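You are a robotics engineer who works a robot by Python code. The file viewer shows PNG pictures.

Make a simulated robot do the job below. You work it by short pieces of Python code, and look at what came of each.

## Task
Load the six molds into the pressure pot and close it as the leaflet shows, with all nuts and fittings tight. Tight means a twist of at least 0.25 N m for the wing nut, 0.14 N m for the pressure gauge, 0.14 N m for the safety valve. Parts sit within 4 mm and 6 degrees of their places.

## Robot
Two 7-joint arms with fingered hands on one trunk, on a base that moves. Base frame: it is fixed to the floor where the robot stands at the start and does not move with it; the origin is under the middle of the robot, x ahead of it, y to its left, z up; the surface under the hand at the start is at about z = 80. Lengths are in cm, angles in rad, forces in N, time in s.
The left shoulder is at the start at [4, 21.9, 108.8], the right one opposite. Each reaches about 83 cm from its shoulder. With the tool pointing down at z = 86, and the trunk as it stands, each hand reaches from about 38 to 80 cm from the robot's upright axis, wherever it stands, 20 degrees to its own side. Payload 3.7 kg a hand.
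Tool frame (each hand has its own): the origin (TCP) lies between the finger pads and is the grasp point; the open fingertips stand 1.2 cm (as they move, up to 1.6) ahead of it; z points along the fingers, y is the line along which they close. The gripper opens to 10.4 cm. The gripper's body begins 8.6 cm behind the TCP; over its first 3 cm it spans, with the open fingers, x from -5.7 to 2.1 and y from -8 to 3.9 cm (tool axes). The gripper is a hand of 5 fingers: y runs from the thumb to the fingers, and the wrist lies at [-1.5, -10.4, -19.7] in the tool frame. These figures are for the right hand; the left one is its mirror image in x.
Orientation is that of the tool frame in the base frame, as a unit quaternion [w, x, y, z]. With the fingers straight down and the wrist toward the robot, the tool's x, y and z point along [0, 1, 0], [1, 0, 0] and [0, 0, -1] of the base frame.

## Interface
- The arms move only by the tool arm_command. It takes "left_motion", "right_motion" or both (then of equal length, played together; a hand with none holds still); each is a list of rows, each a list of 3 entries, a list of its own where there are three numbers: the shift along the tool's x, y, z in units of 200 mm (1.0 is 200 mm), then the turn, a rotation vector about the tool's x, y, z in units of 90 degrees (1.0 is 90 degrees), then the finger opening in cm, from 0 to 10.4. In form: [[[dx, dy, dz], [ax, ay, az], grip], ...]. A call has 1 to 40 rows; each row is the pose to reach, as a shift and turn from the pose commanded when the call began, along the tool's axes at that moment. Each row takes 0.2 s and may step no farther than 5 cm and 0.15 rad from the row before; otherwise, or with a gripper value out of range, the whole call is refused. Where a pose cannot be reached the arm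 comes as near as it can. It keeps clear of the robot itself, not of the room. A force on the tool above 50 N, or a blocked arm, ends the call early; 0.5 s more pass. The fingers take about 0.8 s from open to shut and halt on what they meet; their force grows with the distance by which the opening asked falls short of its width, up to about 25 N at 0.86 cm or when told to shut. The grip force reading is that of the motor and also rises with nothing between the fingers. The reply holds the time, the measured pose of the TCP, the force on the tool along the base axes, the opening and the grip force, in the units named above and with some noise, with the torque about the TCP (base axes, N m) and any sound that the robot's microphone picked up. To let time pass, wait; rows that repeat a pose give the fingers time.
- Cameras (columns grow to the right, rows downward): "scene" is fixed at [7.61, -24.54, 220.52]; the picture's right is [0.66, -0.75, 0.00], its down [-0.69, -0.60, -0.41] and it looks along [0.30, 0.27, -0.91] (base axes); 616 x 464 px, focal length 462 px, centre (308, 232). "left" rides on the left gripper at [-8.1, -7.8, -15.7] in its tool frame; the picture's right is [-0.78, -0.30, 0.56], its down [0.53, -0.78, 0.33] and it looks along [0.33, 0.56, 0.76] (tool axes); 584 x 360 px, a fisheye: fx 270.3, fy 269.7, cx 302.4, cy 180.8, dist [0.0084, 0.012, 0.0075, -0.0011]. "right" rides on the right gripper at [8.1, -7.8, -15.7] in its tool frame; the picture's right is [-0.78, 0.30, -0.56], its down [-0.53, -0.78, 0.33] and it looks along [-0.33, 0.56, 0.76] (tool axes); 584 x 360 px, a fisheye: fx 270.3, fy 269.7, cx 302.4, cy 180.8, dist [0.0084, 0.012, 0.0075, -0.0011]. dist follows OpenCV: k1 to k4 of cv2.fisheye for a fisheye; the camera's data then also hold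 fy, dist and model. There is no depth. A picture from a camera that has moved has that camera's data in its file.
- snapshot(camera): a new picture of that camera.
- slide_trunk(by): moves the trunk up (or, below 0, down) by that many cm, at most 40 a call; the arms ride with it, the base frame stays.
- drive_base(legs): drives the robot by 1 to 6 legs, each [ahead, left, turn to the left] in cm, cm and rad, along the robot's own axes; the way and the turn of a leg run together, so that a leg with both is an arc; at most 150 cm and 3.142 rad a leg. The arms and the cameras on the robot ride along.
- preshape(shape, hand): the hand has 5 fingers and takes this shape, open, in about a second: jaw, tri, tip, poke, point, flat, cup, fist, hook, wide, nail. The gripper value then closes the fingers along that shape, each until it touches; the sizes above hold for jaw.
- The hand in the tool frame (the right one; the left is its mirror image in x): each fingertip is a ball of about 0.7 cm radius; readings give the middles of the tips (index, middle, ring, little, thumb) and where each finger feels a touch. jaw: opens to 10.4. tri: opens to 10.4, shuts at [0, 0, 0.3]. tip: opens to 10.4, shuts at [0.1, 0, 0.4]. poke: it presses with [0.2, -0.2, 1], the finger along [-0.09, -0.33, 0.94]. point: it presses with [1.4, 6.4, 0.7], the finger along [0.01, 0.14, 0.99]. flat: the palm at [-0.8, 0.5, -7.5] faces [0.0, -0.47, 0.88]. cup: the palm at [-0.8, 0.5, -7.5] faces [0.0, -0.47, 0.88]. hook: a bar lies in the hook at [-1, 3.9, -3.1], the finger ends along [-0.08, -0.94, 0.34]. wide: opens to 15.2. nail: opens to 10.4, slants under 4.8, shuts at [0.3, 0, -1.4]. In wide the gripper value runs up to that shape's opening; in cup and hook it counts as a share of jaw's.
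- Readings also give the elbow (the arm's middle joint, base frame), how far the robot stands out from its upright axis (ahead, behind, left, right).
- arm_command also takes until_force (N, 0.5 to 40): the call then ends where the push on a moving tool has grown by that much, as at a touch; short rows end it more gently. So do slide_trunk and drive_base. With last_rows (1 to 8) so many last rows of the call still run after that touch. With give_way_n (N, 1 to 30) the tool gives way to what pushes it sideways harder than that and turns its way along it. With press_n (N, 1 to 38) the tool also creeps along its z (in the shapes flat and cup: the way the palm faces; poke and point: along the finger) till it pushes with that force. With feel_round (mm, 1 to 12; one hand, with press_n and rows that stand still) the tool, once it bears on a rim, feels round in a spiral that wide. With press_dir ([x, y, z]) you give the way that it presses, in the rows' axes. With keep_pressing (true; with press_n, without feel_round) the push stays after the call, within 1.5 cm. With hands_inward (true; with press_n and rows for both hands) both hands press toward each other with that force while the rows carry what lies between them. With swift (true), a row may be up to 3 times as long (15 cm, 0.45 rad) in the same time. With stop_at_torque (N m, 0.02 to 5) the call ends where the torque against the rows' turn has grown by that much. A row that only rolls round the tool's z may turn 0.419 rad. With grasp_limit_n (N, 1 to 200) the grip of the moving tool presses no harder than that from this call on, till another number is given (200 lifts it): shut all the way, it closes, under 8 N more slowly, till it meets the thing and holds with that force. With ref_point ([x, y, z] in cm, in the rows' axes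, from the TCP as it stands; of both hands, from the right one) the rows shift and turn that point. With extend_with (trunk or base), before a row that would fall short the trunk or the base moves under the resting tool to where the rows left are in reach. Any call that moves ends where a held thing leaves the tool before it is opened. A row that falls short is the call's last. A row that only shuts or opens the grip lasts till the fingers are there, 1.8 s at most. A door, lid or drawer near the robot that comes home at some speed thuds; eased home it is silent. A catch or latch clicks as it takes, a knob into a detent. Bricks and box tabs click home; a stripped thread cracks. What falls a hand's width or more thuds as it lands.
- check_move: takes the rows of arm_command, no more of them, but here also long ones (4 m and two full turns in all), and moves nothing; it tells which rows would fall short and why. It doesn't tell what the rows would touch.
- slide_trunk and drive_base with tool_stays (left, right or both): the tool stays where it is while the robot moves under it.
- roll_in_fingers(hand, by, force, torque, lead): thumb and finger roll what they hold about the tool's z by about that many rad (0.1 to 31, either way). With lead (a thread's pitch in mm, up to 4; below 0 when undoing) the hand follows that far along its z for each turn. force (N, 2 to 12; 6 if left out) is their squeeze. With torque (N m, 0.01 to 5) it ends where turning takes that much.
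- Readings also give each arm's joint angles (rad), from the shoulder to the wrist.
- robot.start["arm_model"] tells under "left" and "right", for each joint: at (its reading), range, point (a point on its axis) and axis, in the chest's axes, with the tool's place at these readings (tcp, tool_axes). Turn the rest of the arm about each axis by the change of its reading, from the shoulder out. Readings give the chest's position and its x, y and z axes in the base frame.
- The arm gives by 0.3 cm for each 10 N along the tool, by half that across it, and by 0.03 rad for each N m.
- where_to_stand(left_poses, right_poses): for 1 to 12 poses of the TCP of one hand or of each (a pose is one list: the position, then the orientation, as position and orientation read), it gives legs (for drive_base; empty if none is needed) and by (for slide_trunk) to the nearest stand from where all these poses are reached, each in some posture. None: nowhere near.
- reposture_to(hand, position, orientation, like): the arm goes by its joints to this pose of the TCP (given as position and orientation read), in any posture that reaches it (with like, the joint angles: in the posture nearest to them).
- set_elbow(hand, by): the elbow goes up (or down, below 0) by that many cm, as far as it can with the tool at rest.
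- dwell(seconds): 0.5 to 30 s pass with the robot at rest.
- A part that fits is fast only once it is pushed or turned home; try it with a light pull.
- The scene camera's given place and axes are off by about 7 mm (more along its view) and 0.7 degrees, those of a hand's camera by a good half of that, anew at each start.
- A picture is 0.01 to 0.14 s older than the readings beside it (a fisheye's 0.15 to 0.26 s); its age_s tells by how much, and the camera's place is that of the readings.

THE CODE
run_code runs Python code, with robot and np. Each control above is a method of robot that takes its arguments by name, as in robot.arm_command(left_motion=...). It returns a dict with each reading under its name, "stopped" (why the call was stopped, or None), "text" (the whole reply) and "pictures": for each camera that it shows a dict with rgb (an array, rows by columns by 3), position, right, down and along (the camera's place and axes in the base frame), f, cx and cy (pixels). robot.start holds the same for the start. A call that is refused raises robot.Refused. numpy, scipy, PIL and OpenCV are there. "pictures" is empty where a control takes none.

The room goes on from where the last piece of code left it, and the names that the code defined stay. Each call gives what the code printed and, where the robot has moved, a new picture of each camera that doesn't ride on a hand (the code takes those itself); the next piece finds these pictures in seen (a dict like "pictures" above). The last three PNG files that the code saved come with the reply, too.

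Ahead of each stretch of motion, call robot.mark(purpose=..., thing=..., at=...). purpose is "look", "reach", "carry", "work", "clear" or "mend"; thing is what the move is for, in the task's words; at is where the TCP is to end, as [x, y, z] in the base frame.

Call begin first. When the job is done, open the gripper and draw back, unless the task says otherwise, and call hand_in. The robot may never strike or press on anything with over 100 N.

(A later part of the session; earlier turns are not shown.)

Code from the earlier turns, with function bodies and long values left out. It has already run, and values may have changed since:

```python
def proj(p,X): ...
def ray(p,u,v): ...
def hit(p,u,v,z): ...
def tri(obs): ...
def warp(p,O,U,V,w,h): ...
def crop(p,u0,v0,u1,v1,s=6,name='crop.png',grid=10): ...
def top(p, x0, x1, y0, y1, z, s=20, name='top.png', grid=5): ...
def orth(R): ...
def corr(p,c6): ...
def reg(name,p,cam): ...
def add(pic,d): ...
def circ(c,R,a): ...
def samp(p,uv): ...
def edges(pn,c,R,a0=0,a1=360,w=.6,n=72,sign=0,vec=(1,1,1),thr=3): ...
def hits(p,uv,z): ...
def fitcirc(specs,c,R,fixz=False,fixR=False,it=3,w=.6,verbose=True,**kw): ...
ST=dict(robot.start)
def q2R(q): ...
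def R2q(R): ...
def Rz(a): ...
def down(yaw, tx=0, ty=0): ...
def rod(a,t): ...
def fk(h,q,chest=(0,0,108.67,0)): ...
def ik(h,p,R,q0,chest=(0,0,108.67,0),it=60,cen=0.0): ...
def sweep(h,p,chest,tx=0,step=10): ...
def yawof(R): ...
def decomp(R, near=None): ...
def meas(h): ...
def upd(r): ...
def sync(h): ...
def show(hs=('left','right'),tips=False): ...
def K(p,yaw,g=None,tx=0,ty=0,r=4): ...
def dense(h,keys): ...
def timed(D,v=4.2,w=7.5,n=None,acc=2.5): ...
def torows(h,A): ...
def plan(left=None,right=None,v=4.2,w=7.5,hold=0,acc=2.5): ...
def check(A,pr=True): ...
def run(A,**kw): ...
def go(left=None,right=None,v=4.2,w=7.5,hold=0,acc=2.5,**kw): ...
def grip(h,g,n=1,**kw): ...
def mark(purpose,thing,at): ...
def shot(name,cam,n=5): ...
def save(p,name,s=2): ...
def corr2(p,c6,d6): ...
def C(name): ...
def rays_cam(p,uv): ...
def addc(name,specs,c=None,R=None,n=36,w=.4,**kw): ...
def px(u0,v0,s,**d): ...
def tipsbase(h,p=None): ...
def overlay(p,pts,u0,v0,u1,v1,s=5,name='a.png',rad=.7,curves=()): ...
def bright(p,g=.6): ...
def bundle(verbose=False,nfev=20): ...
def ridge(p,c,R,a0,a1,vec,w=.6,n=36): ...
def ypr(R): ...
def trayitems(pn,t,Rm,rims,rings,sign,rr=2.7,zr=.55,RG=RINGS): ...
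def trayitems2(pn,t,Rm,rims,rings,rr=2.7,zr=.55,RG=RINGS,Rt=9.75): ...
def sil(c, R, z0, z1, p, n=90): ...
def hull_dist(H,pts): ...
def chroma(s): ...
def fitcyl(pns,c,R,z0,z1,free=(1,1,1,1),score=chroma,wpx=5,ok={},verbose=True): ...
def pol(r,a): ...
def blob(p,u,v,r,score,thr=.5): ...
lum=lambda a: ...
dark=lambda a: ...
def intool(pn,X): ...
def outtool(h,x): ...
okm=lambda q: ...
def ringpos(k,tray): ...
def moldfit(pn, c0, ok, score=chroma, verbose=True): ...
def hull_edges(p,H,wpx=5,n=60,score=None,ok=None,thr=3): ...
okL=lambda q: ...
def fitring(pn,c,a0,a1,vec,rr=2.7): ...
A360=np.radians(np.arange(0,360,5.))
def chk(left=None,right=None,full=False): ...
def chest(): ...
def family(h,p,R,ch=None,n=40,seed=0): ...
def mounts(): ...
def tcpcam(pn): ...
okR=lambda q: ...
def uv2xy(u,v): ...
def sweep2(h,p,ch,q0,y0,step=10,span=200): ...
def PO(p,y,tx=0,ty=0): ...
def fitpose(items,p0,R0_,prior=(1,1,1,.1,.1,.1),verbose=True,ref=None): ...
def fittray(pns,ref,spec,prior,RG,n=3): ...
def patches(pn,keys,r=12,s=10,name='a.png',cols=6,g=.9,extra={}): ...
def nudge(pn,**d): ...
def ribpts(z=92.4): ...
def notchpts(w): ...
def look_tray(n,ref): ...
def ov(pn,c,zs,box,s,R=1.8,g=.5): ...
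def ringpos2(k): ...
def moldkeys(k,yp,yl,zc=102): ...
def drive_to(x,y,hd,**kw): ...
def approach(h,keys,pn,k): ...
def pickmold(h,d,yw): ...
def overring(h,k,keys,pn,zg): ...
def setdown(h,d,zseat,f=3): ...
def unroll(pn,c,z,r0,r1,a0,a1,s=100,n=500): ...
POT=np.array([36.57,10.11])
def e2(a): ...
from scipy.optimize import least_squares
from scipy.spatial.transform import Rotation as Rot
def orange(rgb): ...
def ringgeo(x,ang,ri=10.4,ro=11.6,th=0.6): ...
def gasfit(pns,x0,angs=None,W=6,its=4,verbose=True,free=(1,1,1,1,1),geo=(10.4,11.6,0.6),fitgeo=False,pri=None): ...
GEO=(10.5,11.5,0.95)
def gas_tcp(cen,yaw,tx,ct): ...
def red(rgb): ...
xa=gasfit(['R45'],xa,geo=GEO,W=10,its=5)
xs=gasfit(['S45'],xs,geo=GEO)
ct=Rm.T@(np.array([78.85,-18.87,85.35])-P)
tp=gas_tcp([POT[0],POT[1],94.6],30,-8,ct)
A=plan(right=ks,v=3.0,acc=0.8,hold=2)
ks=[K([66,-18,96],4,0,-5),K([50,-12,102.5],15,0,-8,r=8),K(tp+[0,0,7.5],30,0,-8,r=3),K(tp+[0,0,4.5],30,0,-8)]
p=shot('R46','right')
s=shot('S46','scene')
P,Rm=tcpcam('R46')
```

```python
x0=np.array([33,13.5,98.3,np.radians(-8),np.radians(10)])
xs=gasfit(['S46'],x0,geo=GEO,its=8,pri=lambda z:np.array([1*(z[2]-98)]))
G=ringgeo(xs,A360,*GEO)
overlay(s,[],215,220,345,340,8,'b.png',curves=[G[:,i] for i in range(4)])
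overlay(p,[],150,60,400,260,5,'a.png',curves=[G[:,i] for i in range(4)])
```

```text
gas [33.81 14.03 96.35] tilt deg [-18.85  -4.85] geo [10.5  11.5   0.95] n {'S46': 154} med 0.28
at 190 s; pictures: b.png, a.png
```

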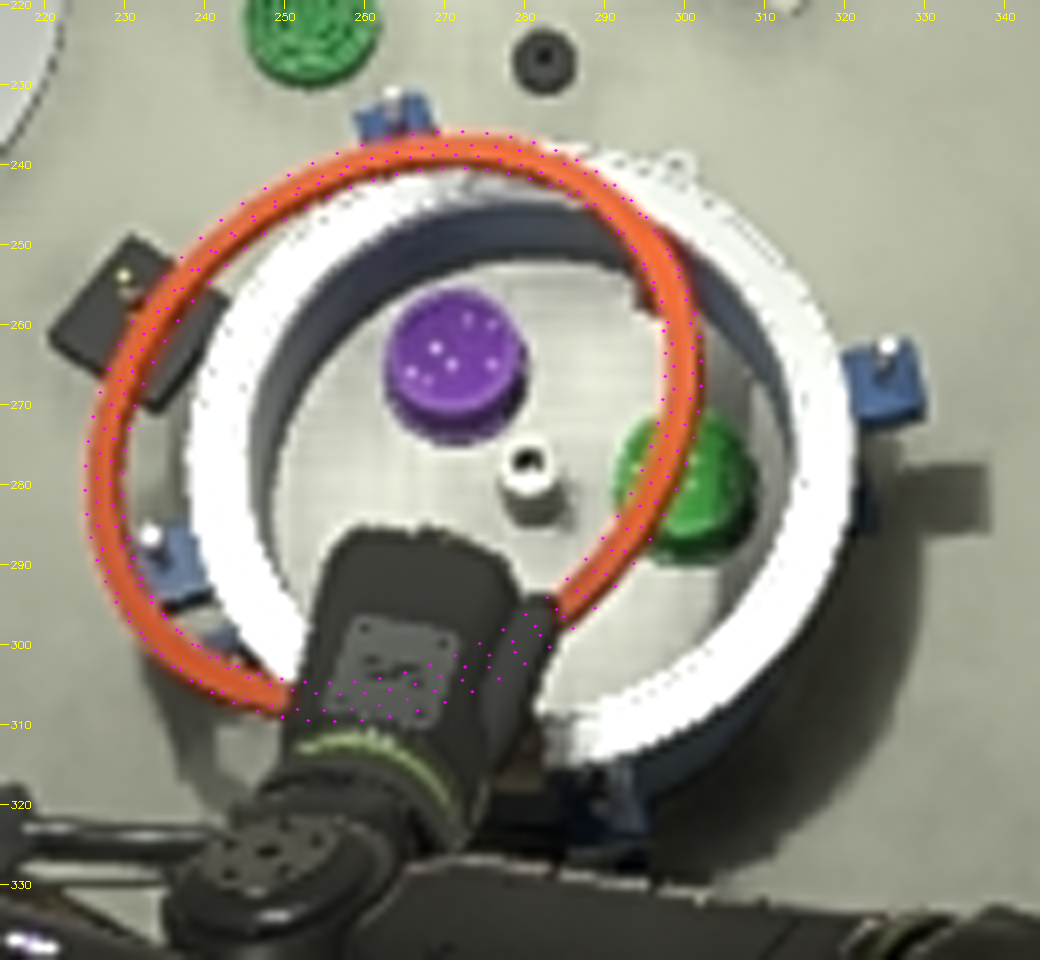

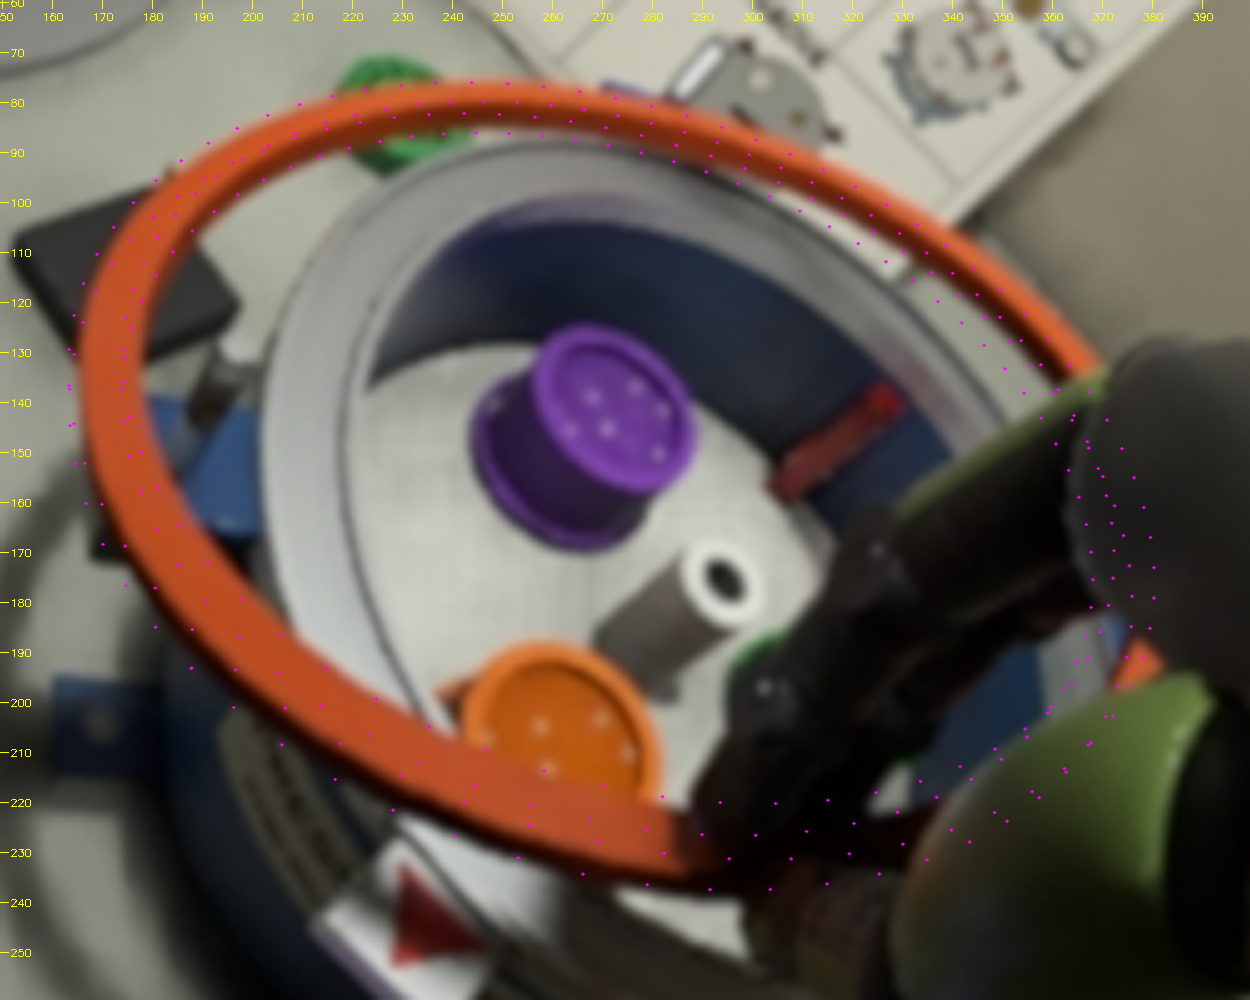

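```python
xb=gasfit(['R46','S46'],xs,geo=GEO,its=6); xa=gasfit(['R46'],xb,geo=GEO)
G=ringgeo(xb,np.radians(np.arange(0,360,15.)),*GEO)
for g in G: 
    q=(g[2]+g[3])/2; d=q[:2]-POT[:2]; print(q.round(1), 'r',np.hypot(*d).round(1), 'a',np.degrees(np.arctan2(d[1],d[0])).round(0), 'd_sNL',np.hypot(q[0]-24.94,q[1]-16.72).round(1),'d_sFL',np.hypot(q[0]-42.69,q[1]-21.96).round(1))
```

```text
gas [33.77 13.78 97.13] tilt deg [-20.53  -4.43] geo [10.5  11.5   0.95] n {'R46': 126, 'S46': 154} med 0.41
gas [34.   13.99 96.79] tilt deg [-20.39  -5.16] geo [10.5  11.5   0.95] n {'R46': 128} med 0.37
[44.8 13.6 97.1] r 8.9 a 23.0 d_sNL 20.1 d_sFL 8.6
[44.5 16.3 96.1] r 10.0 a 38.0 d_sNL 19.5 d_sFL 6.0
[43.4 18.7 95. ] r 11.0 a 52.0 d_sNL 18.6 d_sFL 3.3
[41.7 20.8 94.1] r 11.9 a 64.0 d_sNL 17.3 d_sFL 1.5
[39.5 22.4 93.3] r 12.7 a 77.0 d_sNL 15.6 d_sFL 3.3
[36.8 23.4 92.7] r 13.3 a 89.0 d_sNL 13.7 d_sFL 6.0
[34.  23.7 92.4] r 13.9 a 101.0 d_sNL 11.5 d_sFL 8.9
[31.1 23.4 92.3] r 14.3 a 112.0 d_sNL 9.1 d_sFL 11.6
[28.5 22.3 92.5] r 14.6 a 124.0 d_sNL 6.6 d_sFL 14.2
[26.2 20.6 92.9] r 14.8 a 135.0 d_sNL 4.1 d_sFL 16.6
[24.4 18.5 93.6] r 14.8 a 145.0 d_sNL 1.8 d_sFL 18.6
[23.3 16.  94.4] r 14.5 a 156.0 d_sNL 1.8 d_sFL 20.3
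[22.9 13.3 95.4] r 14.1 a 167.0 d_sNL 4.0 d_sFL 21.6
[23.2 10.6 96.4] r 13.4 a 178.0 d_sNL 6.3 d_sFL 22.5
[24.3  8.2 97.5] r 12.5 a -171.0 d_sNL 8.6 d_sFL 23.0
[26.   6.1 98.4] r 11.3 a -159.0 d_sNL 10.7 d_sFL 23.1
[28.2  4.5 99.2] r 10.1 a -146.0 d_sNL 12.7 d_sFL 22.7
[30.9  3.5 99.8] r 8.8 a -131.0 d_sNL 14.5 d_sFL 22.0
[ 33.7   3.1 100.1] r 7.5 a -112.0 d_sNL 16.1 d_sFL 20.9
[ 36.5   3.5 100.2] r 6.6 a -90.0 d_sNL 17.6 d_sFL 19.4
[ 39.2   4.6 100. ] r 6.1 a -65.0 d_sNL 18.7 d_sFL 17.7
[41.5  6.3 99.6] r 6.2 a -38.0 d_sNL 19.6 d_sFL 15.7
[43.3  8.4 98.9] r 6.9 a -14.0 d_sNL 20.1 d_sFL 13.5
[44.4 10.9 98. ] r 7.9 a 6.0 d_sNL 20.3 d_sFL 11.2
at 190 s; pictures: none, as the robot has not moved
```

```python
def rotabout(axis,deg): return Rot.from_rotvec(np.radians(deg)*np.array(axis,float)/np.linalg.norm(axis)).as_matrix()
def ringR(x): return Rot.from_rotvec([x[3],x[4],0]).as_matrix()
def ringx(c,n):
    ax=np.cross([0,0,1],n); s_=np.linalg.norm(ax); rv=ax/s_*np.arcsin(s_) if s_>1e-9 else np.zeros(3)
    return np.r_[c,rv[:2]]
def report(x):
    G=ringgeo(x,np.radians(np.arange(0,360,2.)),*GEO); q=(G[:,2]+G[:,3])/2
    out=[]
    for nm,st in dict(FL=(42.69,21.96),FR=(47.18,1.97),NL=(24.94,16.72),NR=(28.82,-0.75)).items():
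        d=np.hypot(q[:,0]-st[0],q[:,1]-st[1]); j=d.argmin(); out.append(f"{nm} d{d[j]:.1f} z{q[j,2]:.1f}")
    j=q[:,2].argmin(); d=q[j,:2]-POT[:2]
    print('c',x[:3].round(2),'tilt',np.degrees(x[3:]).round(1),'low z %.1f r %.1f a %.0f'%(q[j,2],np.hypot(*d),np.degrees(np.arctan2(d[1],d[0]))),out)
P,Rm=meas('right')[:2]
print(P,ypr(Rm))
xn=(xb+xa)/2; report(xn)
c0=xn[:3]; n0=ringR(xn)[:,2]
Gp=P+Rm@np.array([-0.7,0.15,0.3]); print('grip',Gp, 'in ring',ringR(xn).T@(Gp-c0))
ax=(c0-0.5*n0)-Gp; ax/=np.linalg.norm(ax); print(ax, np.degrees(np.arctan2(ax[1],ax[0])))
for roll in (12,16,20):
    Q=rotabout(ax,roll); c1=Gp+Q@(c0-Gp)+[0,0,0.5]; n1=Q@n0; x1=ringx(c1,n1); report(x1)
    P1=Gp+Q@(P-Gp)+[0,0,0.5]; y=ypr(Q@Rm); print(P1,y, chk(right=[K(P1,y[0],0,y[1],y[2])]))
```

```text
[26.57  5.67 99.37] [119.97   6.94   3.78]
c [33.88 13.88 96.96] tilt [-20.5  -4.8] low z 92.1 r 14.3 a 111 ['FL d1.3 z93.9', 'FR d7.1 z99.3', 'NL d1.2 z93.8', 'NR d4.7 z99.4']
grip [27.08  5.16 99.1 ] in ring [-6.73 -9.02 -0.5 ]
[ 0.61  0.76 -0.23] 51.34381003656442
c [33.97 13.82 97.48] tilt [-13.2   4.9] low z 93.9 r 13.6 a 86 ['FL d1.4 z94.2', 'FR d6.7 z97.5', 'NL d1.5 z96.6', 'NR d4.6 z99.2']
[ 26.65   5.65 100.01] [116.77  -1.73  10.87] ok 15
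c [33.99 13.8  97.48] tilt [-10.7   8. ] low z 94.0 r 12.6 a 72 ['FL d1.4 z94.0', 'FR d6.7 z96.8', 'NL d1.5 z97.4', 'NR d4.5 z99.0']
[ 26.68   5.64 100.05] [115.48  -4.5   13.29] ok 15
c [34.02 13.78 97.48] tilt [-8.1 11.2] low z 93.9 r 11.5 a 59 ['FL d1.5 z94.0', 'FR d6.7 z96.0', 'NL d1.5 z98.1', 'NR d4.5 z98.7']
[ 26.71   5.62 100.09] [114.07  -7.19  15.73] ok 14
at 190 s; pictures: scene
```

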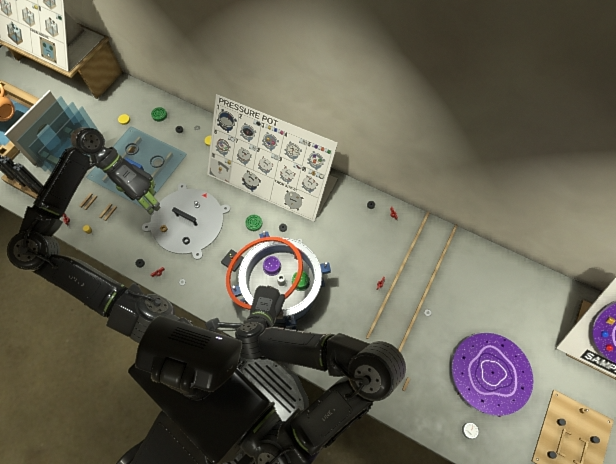

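```python
def inv_down(R_,y0=0):
    f=lambda y:Rot.from_matrix(down(*y).T@R_).as_rotvec()
    best=min((least_squares(f,[y,0,0]) for y in (y0,y0+120,y0-120)),key=lambda s:s.cost)
    y=best.x.copy(); y[0]=y0+(y[0]-y0+180)%360-180
    return y
print(inv_down(Rm,30))
Q=rotabout(ax,19); c1=Gp+Q@(c0-Gp)+[0,0,0.8]; n1=Q@n0; x1=ringx(c1,n1); report(x1)
P1=Gp+Q@(P-Gp)+[0,0,0.8]; R1=Q@Rm; y1=inv_down(R1,30); print(P1,y1,chk(right=[K(P1,y1[0],0,y1[1],y1[2])]))
# stage 2 previews
for dyaw in (0,10,22):
  for lev in (0,6,12):
    Q2=rotabout([0,0,1],dyaw); n2=Q2@n1; hz=np.cross(n2,[0,0,1]); Q3=rotabout(hz,lev)@Q2
    g_in=ringR(x1).T@(Gp+[0,0,0.8]-c1); a=np.arctan2(g_in[1],g_in[0])+np.radians(dyaw)
    G2=np.array([POT[0]+11*np.cos(a),POT[1]+11*np.sin(a),95.0])
    P2=G2+Q3@(P1-Gp-[0,0,0.8]); y2=inv_down(Q3@R1,30)
    print(dyaw,lev,np.degrees(a).round(0)%360,P2.round(1),y2.round(1),chk(right=[K(P1,y1[0],0,y1[1],y1[2]),K(P2,y2[0],0,y2[1],y2[2])])[:200])
```

```text
[29.98 -7.92 -0.19]
c [34.01 13.78 97.78] tilt [-8.8 10.4] low z 94.3 r 11.8 a 62 ['FL d1.5 z94.3', 'FR d6.7 z96.5', 'NL d1.5 z98.2', 'NR d4.5 z99.1']
[ 26.7    5.63 100.38] [24.39 -0.3  16.7 ] ok 6
0 0 231.0 [29.3  2.  95.5] [24.4 -0.3 16.7] ok 7
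0 6 231.0 [29.2  2.  95.5] [25.2 -6.2 18.3] right rows 6-7/7 from [29.  2. 96. 25.] to [29.  2. 95. 25.] (row 6: joint 4 at its end (1 is at the shoulder); short by 2.0 cm and 0.035 rad; the last pose
0 12 231.0 [29.2  2.  95.5] [ 26.1 -12.1  19.7] right rows 5-7/7 from [28.  3. 98. 25.] to [29.  2. 95. 26.] (row 5: joint 4 at its end (1 is at the shoulder); short by 1.4 cm and 0.052 rad; the last pose
10 0 241.0 [30.8  0.9 95.5] [34.4 -0.3 16.7] ok 7
10 6 241.0 [30.8  0.8 95.5] [35.2 -6.2 18.3] ok 7
10 12 241.0 [30.7  0.8 95.5] [ 36.1 -12.1  19.7] right rows 5-7/7 from [29.  2. 97. 32.] to [31.  1. 95. 36.] (row 5: joint 4 at its end (1 is at the shoulder); short by 1.2 cm and 0.035 rad; the last pose
22 0 253.0 [32.8 -0.1 95.5] [46.4 -0.3 16.7] ok 8
22 6 253.0 [32.8 -0.2 95.5] [47.2 -6.2 18.3] ok 8
22 12 253.0 [32.8 -0.2 95.5] [ 48.1 -12.1  19.7] ok 9
at 190 s; pictures: scene
```

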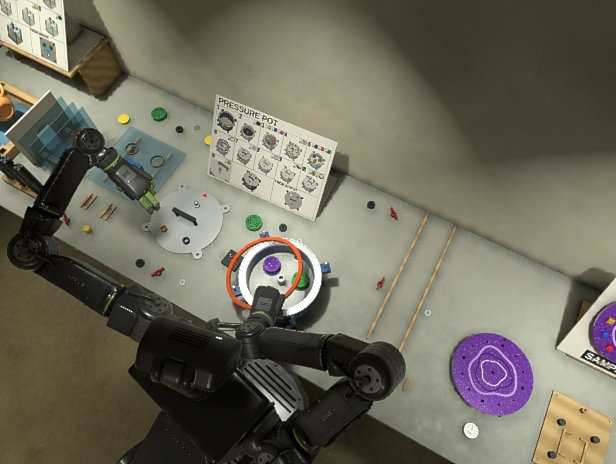

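```python
mark('mend','gasket',list(P1))
r=go(right=[K(P1,y1[0],0,y1[1],y1[2])],v=1.0,w=2.5,hold=2)
show('right',True)
p=shot('R47','right'); s=shot('S47','scene')
xs=gasfit(['S47'],x1,geo=GEO,its=8,pri=lambda z:np.array([2*(z[2]-97.5)]))
xb=gasfit(['R47','S47'],xs,geo=GEO,its=6,W=8); report(xb)
G=ringgeo(xb,A360,*GEO)
overlay(s,[],215,220,345,340,8,'b.png',curves=[G[:,i] for i in range(4)])
overlay(p,[],130,40,400,280,4,'a.png',curves=[G[:,i] for i in range(4)])
```

```text
t 192.8 stopped: None | base [-0.01, 0.26, -0.01] chest z 108.47
right p [ 26.55   5.68 100.22] ypt [24.8 -0.2 16.4] cmd-p [ 0.15 -0.05  0.16] F [-1.8, 1.8, -0.3] T [0.07, -0.05, 0.28] w 0.34 gf 24.3 q [ 2.2   0.41 -1.63  2.42 -1.75  1.06 -1.27] elb [27.86, -32.82, 126.23]
  tips [[0.72, 0.16, 0.22], [-0.89, 1.2, 0.43], [-2.51, -0.54, -6.51], [-3.68, -0.53, -7.11], [-0.3, -0.91, 0.25]]
  >> left_mean force: [0.32, 0.22, -0.34]
  >> right_mean force: [-2.86, 1.6, -0.95]
  >> right_touch: [[0.51, 0.2, 0.83], [-0.98, 0.86, 0.27], -, -, [-0.18, -0.5, 0.42]]
  >> right joints allow a turn about the tool's z of: [6.283, -1.047]
gas [34.5  13.29 97.1 ] tilt deg [-13.9    4.95] geo [10.5  11.5   0.95] n {'S47': 156} med 0.23
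gas [34.46 13.21 97.51] tilt deg [-14.5    4.84] geo [10.5  11.5   0.95] n {'R47': 127, 'S47': 156} med 0.29
c [34.46 13.21 97.51] tilt [-14.5   4.8] low z 93.7 r 13.0 a 85 ['FL d1.6 z93.9', 'FR d5.9 z97.7', 'NL d0.8 z96.4', 'NR d4.2 z99.5']
at 193 s; pictures: scene, b.png, a.png
```

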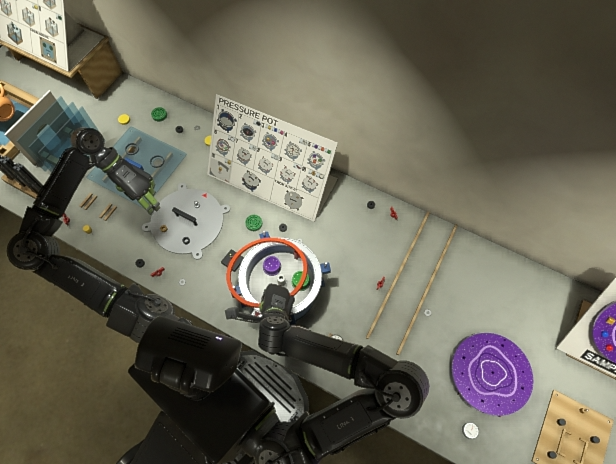

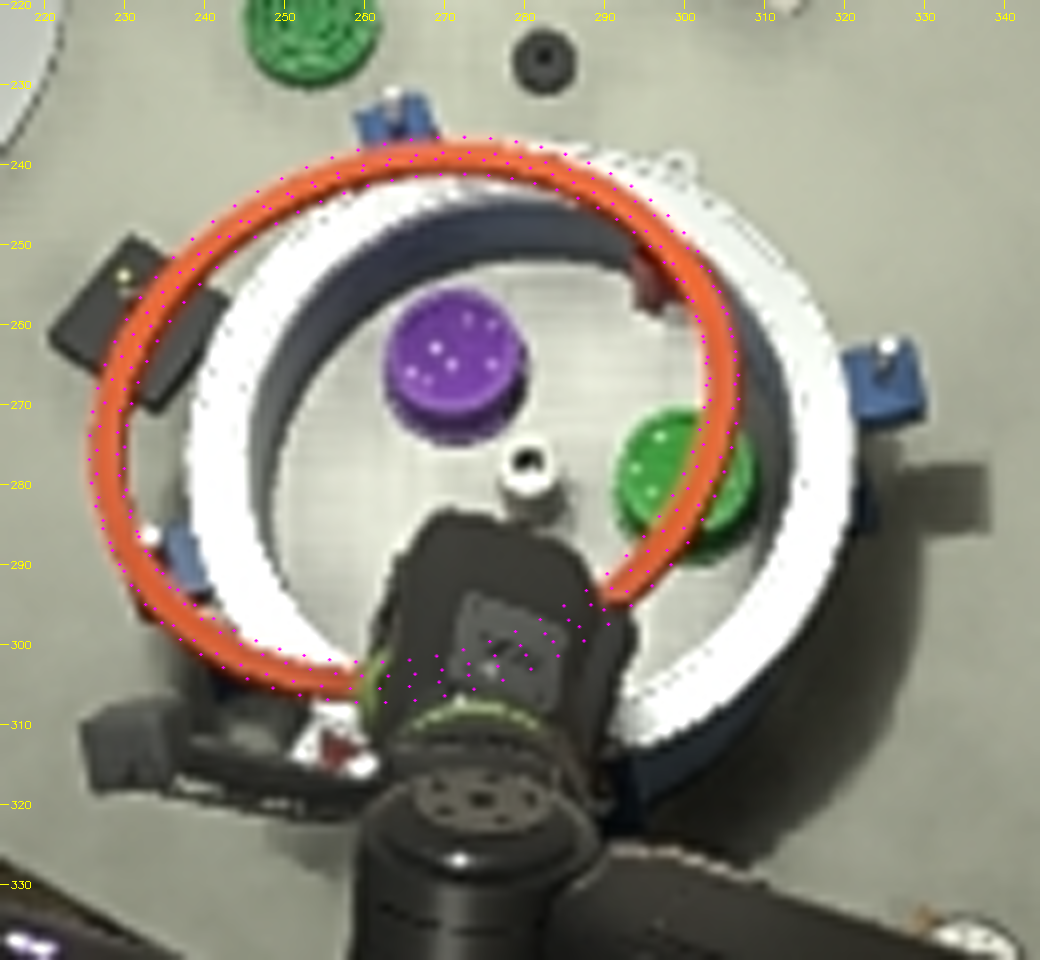

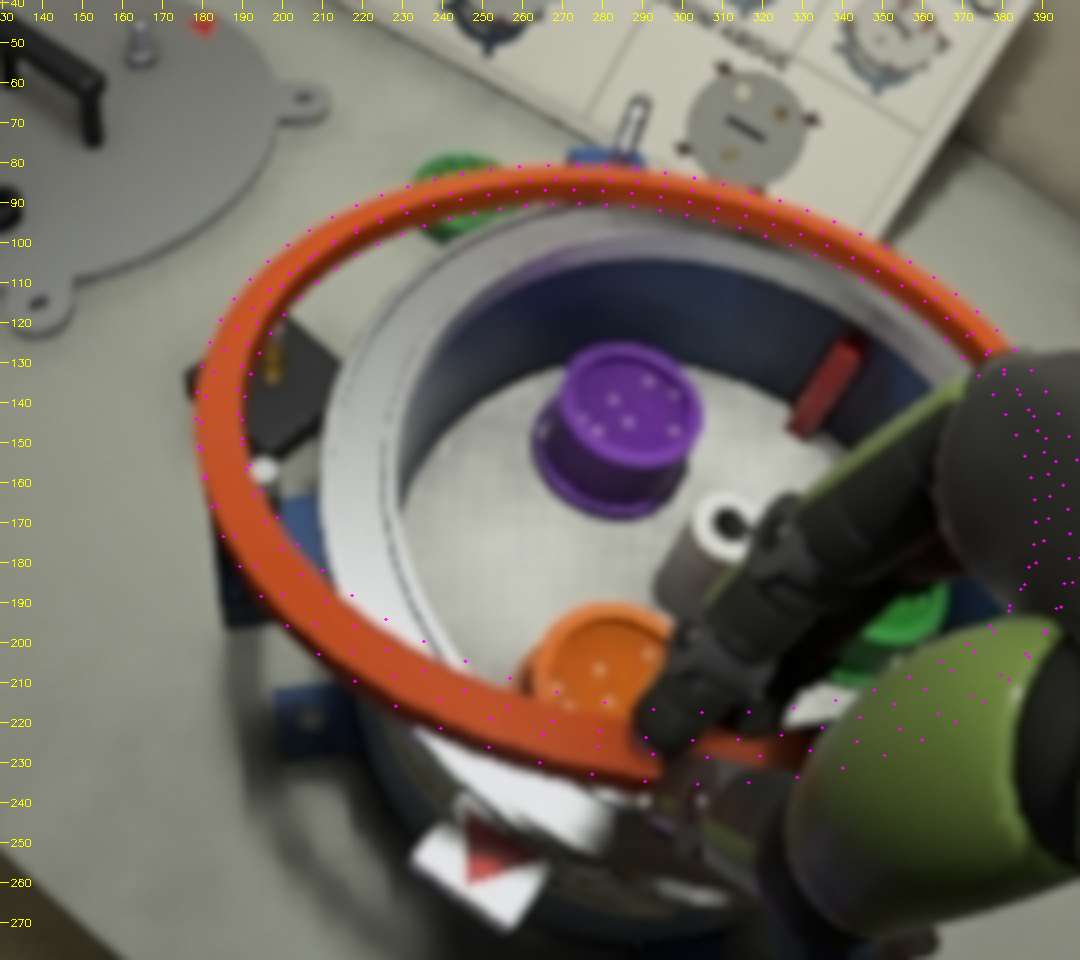

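```python
P,Rm=meas('right')[:2]
Gp=P+Rm@np.array([-0.6,0.15,0.35])
Q=rotabout([0,0,1],13); P2=Gp+Q@(P-Gp)+[-0.2,0.1,1.0]; y2=inv_down(Q@Rm,35); print(P2,y2)
mark('mend','gasket',list(P2))
r=go(right=[K(P2,y2[0],0,y2[1],y2[2])],v=1.0,w=2.5,hold=2)
show('right',True)
def gaslook(n,x0,W=8):
    p=shot('R%d'%n,'right'); s=shot('S%d'%n,'scene')
    xs=gasfit(['S%d'%n],x0,geo=GEO,its=8,pri=lambda z:np.array([2*(z[2]-x0[2])]))
    xb=gasfit(['R%d'%n,'S%d'%n],xs,geo=GEO,its=6,W=W); report(xb)
    G=ringgeo(xb,A360,*GEO)
    overlay(s,[],215,220,345,340,8,'b.png',curves=[G[:,i] for i in range(4)])
    overlay(p,[],130,40,420,280,4,'a.png',curves=[G[:,i] for i in range(4)])
    return xb
xb=gaslook(48,xb)
```

```text
[ 26.28   5.69 101.22] [37.84 -0.19 16.36]
t 194.1 stopped: stopped in row 5 (right hand): the held thing left the tool; the commanded pose is now the measured one | base [-0.01, 0.26, -0.01] chest z 108.51
right p [ 26.51   5.58 100.5 ] ypt [28.4 -0.1 16.3] cmd-p [0. 0. 0.] F [-0.2, -0.3, -0.9] T [-0.02, 0.03, 0.03] w 0.03 gf 24.9 q [ 2.19  0.43 -1.62  2.41 -1.73  1.03 -1.36] elb [27.59, -33.13, 125.33]
  tips [[0.69, -0.01, 0.09], [-0.98, -0.65, -0.38], [-2.51, -0.54, -6.51], [-3.68, -0.53, -7.11], [0.05, 1.51, -0.71]]
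  >> right joints allow a turn about the tool's z of: [6.283, -1.047]
  >> stopped in row 5 (right hand): the held thing left the tool; the commanded pose is now the measured one
gas [34.57  8.96 97.47] tilt deg [79.08 17.61] geo [10.5  11.5   0.95] n {'S48': 27} med 0.45
gas [35.06  9.33 94.7 ] tilt deg [86.48 18.32] geo [10.5  11.5   0.95] n {'R48': 45, 'S48': 31} med 0.92
c [35.06  9.33 94.7 ] tilt [86.5 18.3] low z 83.7 r 1.6 a -175 ['FL d9.7 z100.2', 'FR d10.5 z89.5', 'NL d8.2 z102.0', 'NR d9.3 z87.0']
at 194 s; pictures: scene, b.png, a.png
```

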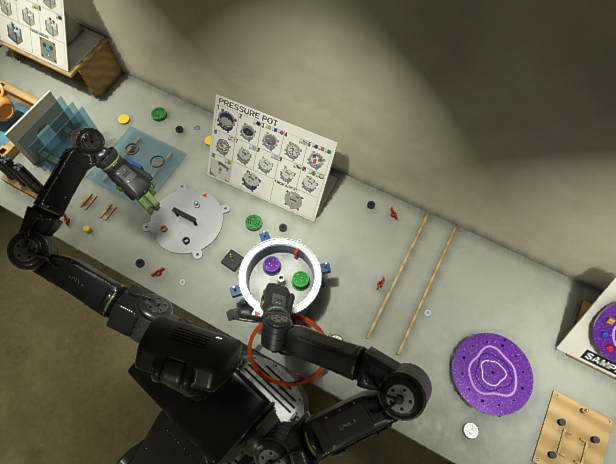

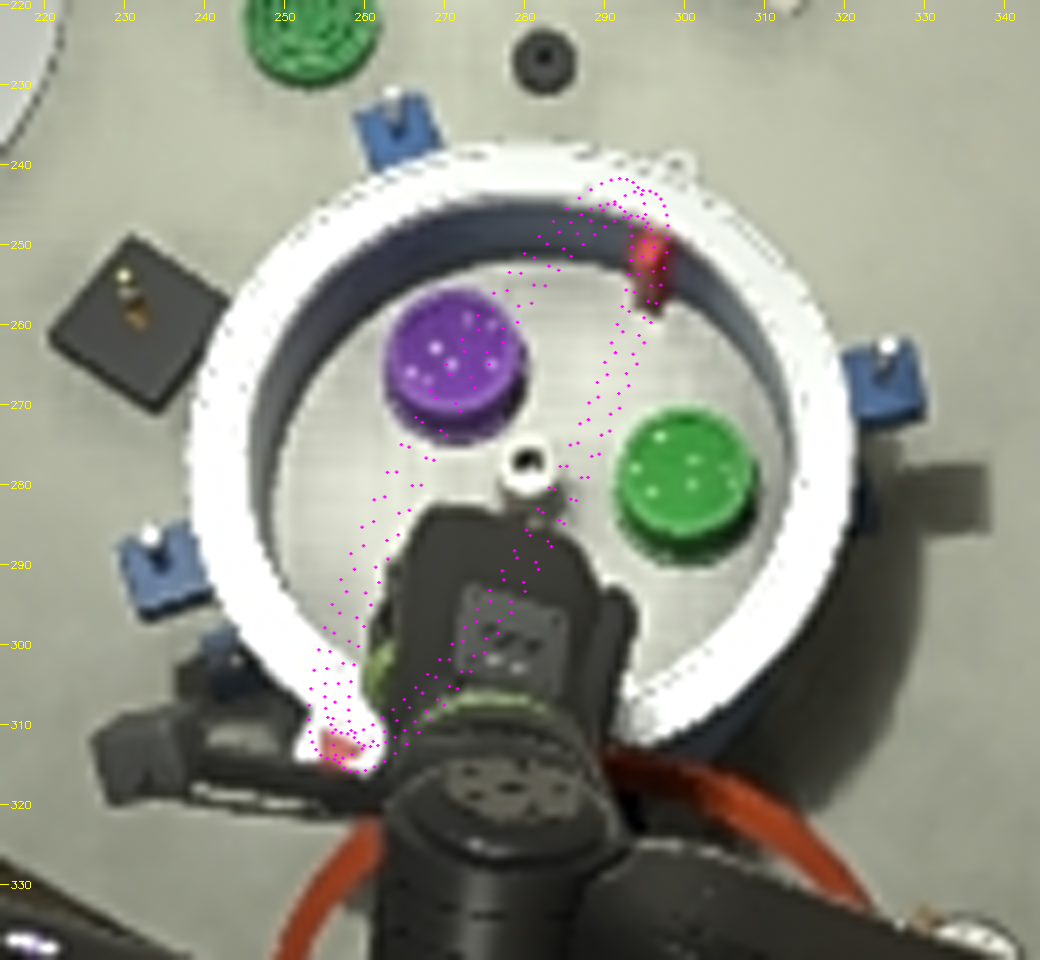

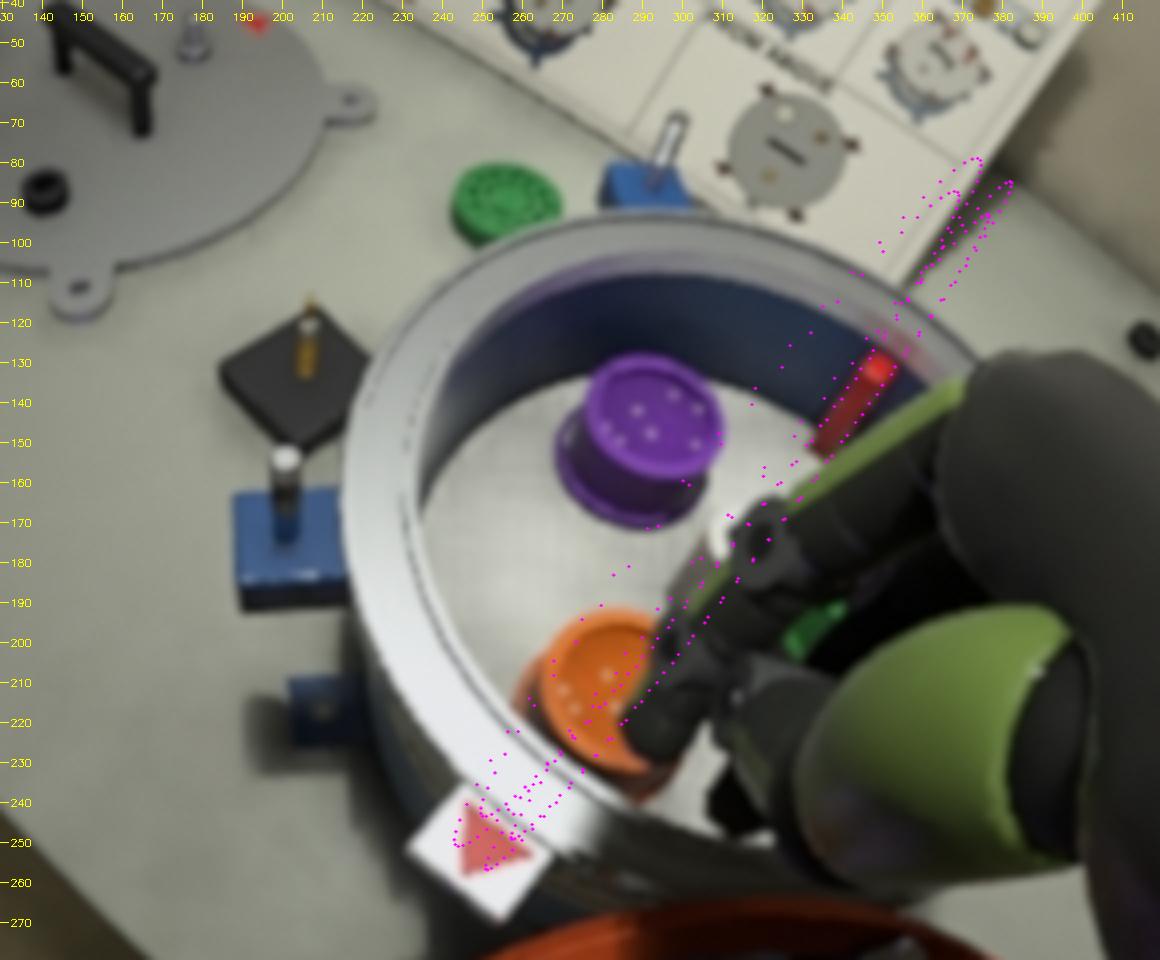

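```python
p=shot('R49','right'); s=shot('S49','scene'); pl=shot('L49','left')
save(p,'a.png',2); crop(s,225,280,385,420,7,'b.png'); save(pl,'c.png',2)
print(ST.get('text','')[:1500] if isinstance(ST,dict) else '')
```

```text
clock: 194.1
left_position: [24.37, 50.04, 105.92]
left_orientation: [0.002, 0.997, 0.081, 0.002]
left_contact_force: [0.4, -0.2, -0.5]
left_wrist_torque: [-0.02, -0.01, -0.02]
left_grip_width: 5.73
left_gripper_force: 0.1
left_shape: tri
left_fingertips: [[-0.82, 3.65, 0.45], [0.81, 3.61, 0.41], [2.5, -0.68, -5.66], [3.6, -0.82, -6.15], [0.01, -3.53, 0.31]]
left_joint angles: [0.806, 1.979, -0.586, 1.543, 2.522, -1.827, -1.48]
left_elbow: [-2.91, 51.66, 117.84]
right_position: [26.51, 5.58, 100.5]
right_orientation: [-0.121, 0.507, 0.85, 0.073]
right_contact_force: [-0.2, -0.3, -0.9]
right_wrist_torque: [-0.02, 0.03, 0.03]
right_grip_width: 0.03
right_gripper_force: 24.9
right_shape: tri
right_fingertips: [[0.69, -0.01, 0.09], [-0.98, -0.65, -0.38], [-2.51, -0.54, -6.51], [-3.68, -0.53, -7.11], [0.05, 1.51, -0.71]]
right_joint angles: [2.189, 0.429, -1.618, 2.414, -1.73, 1.031, -1.365]
right_elbow: [27.59, -33.13, 125.33]
right joints allow a turn about the tool's z of: [6.283, -1.047]
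trunk travel left (down, up): [-32.2, 15.0]
robot x, y, heading: [-0.01, 0.26, -0.01]
stands out: [35.8, 38.9, 66.1, 39.4]
chest position: [-0.18, 0.35, 108.51]
chest axes: [[1.0, -0.0087, 0.0], [0.0087, 1.0, -0.0021], [0.0, 0.0021, 1.0]]
stopped in row 5 (right hand): the held thing left the tool; the commanded pose is now the measured one
at 194 s; pictures: a.png, b.png, c.png
```

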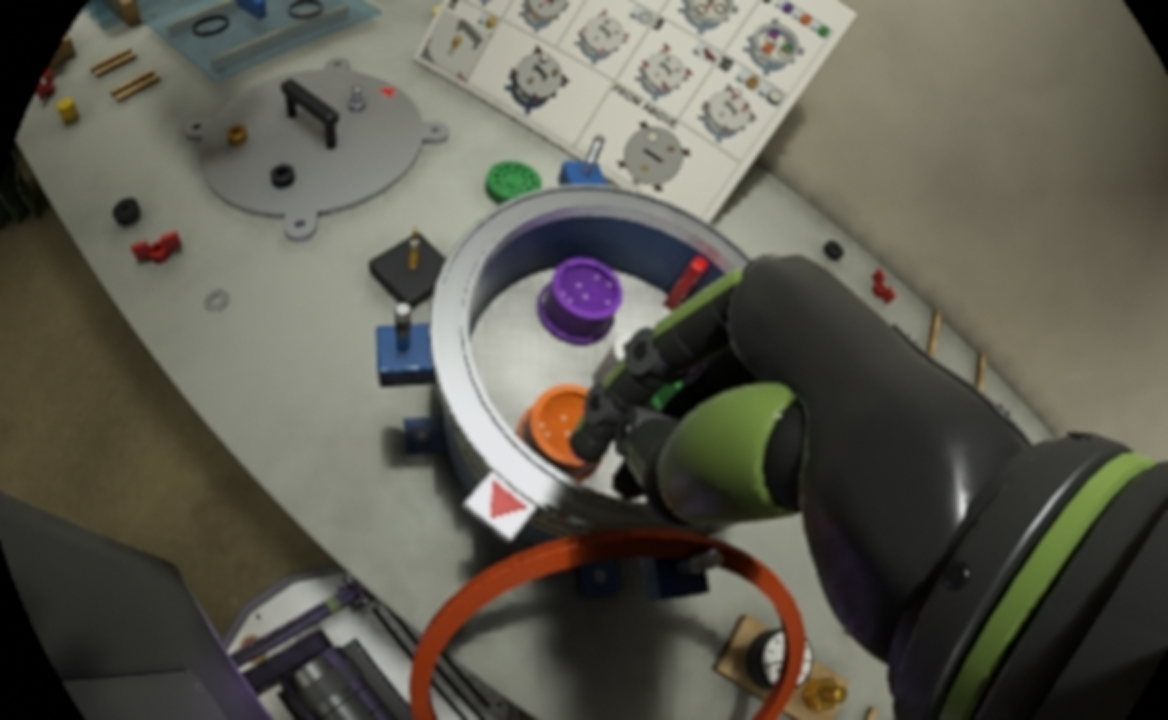

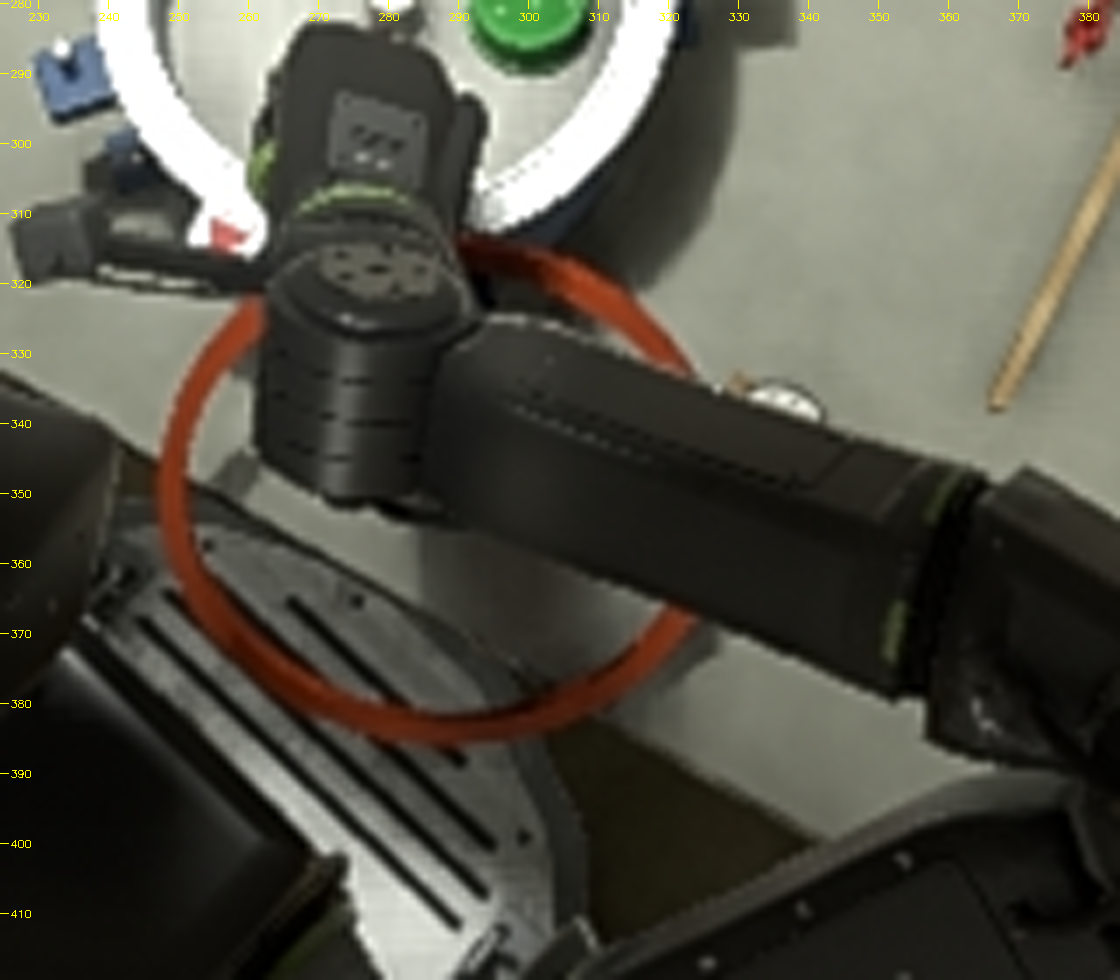

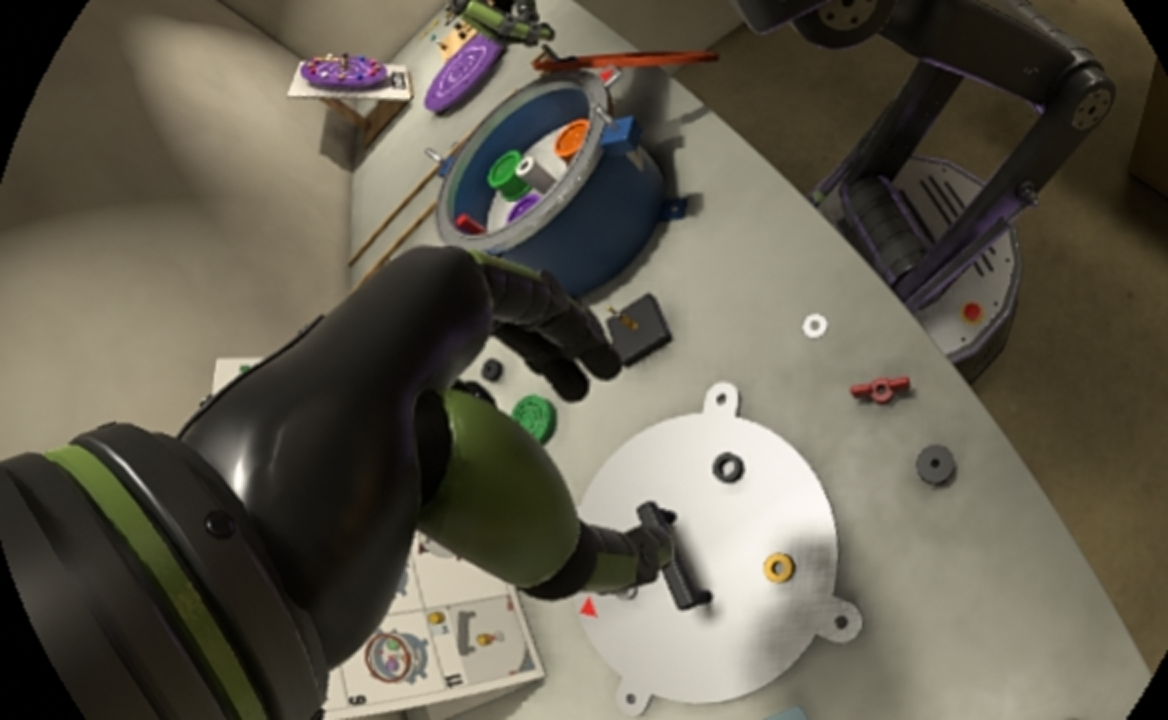

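```python
upd(robot.dwell(seconds=1.0)); print(ST.get('sound'), [l for l in ST['text'].split('\n') if 'sound' in l.lower() or 'hear' in l.lower()])
p=shot('R50','right'); s=shot('S50','scene'); pl=shot('L50','left')
save(p,'a.png',2); crop(s,225,280,385,420,7,'b.png'); crop(pl,230,0,420,130,6,'c.png')
```

```text
None []
at 195 s; pictures: scene, a.png, b.png, c.png
```

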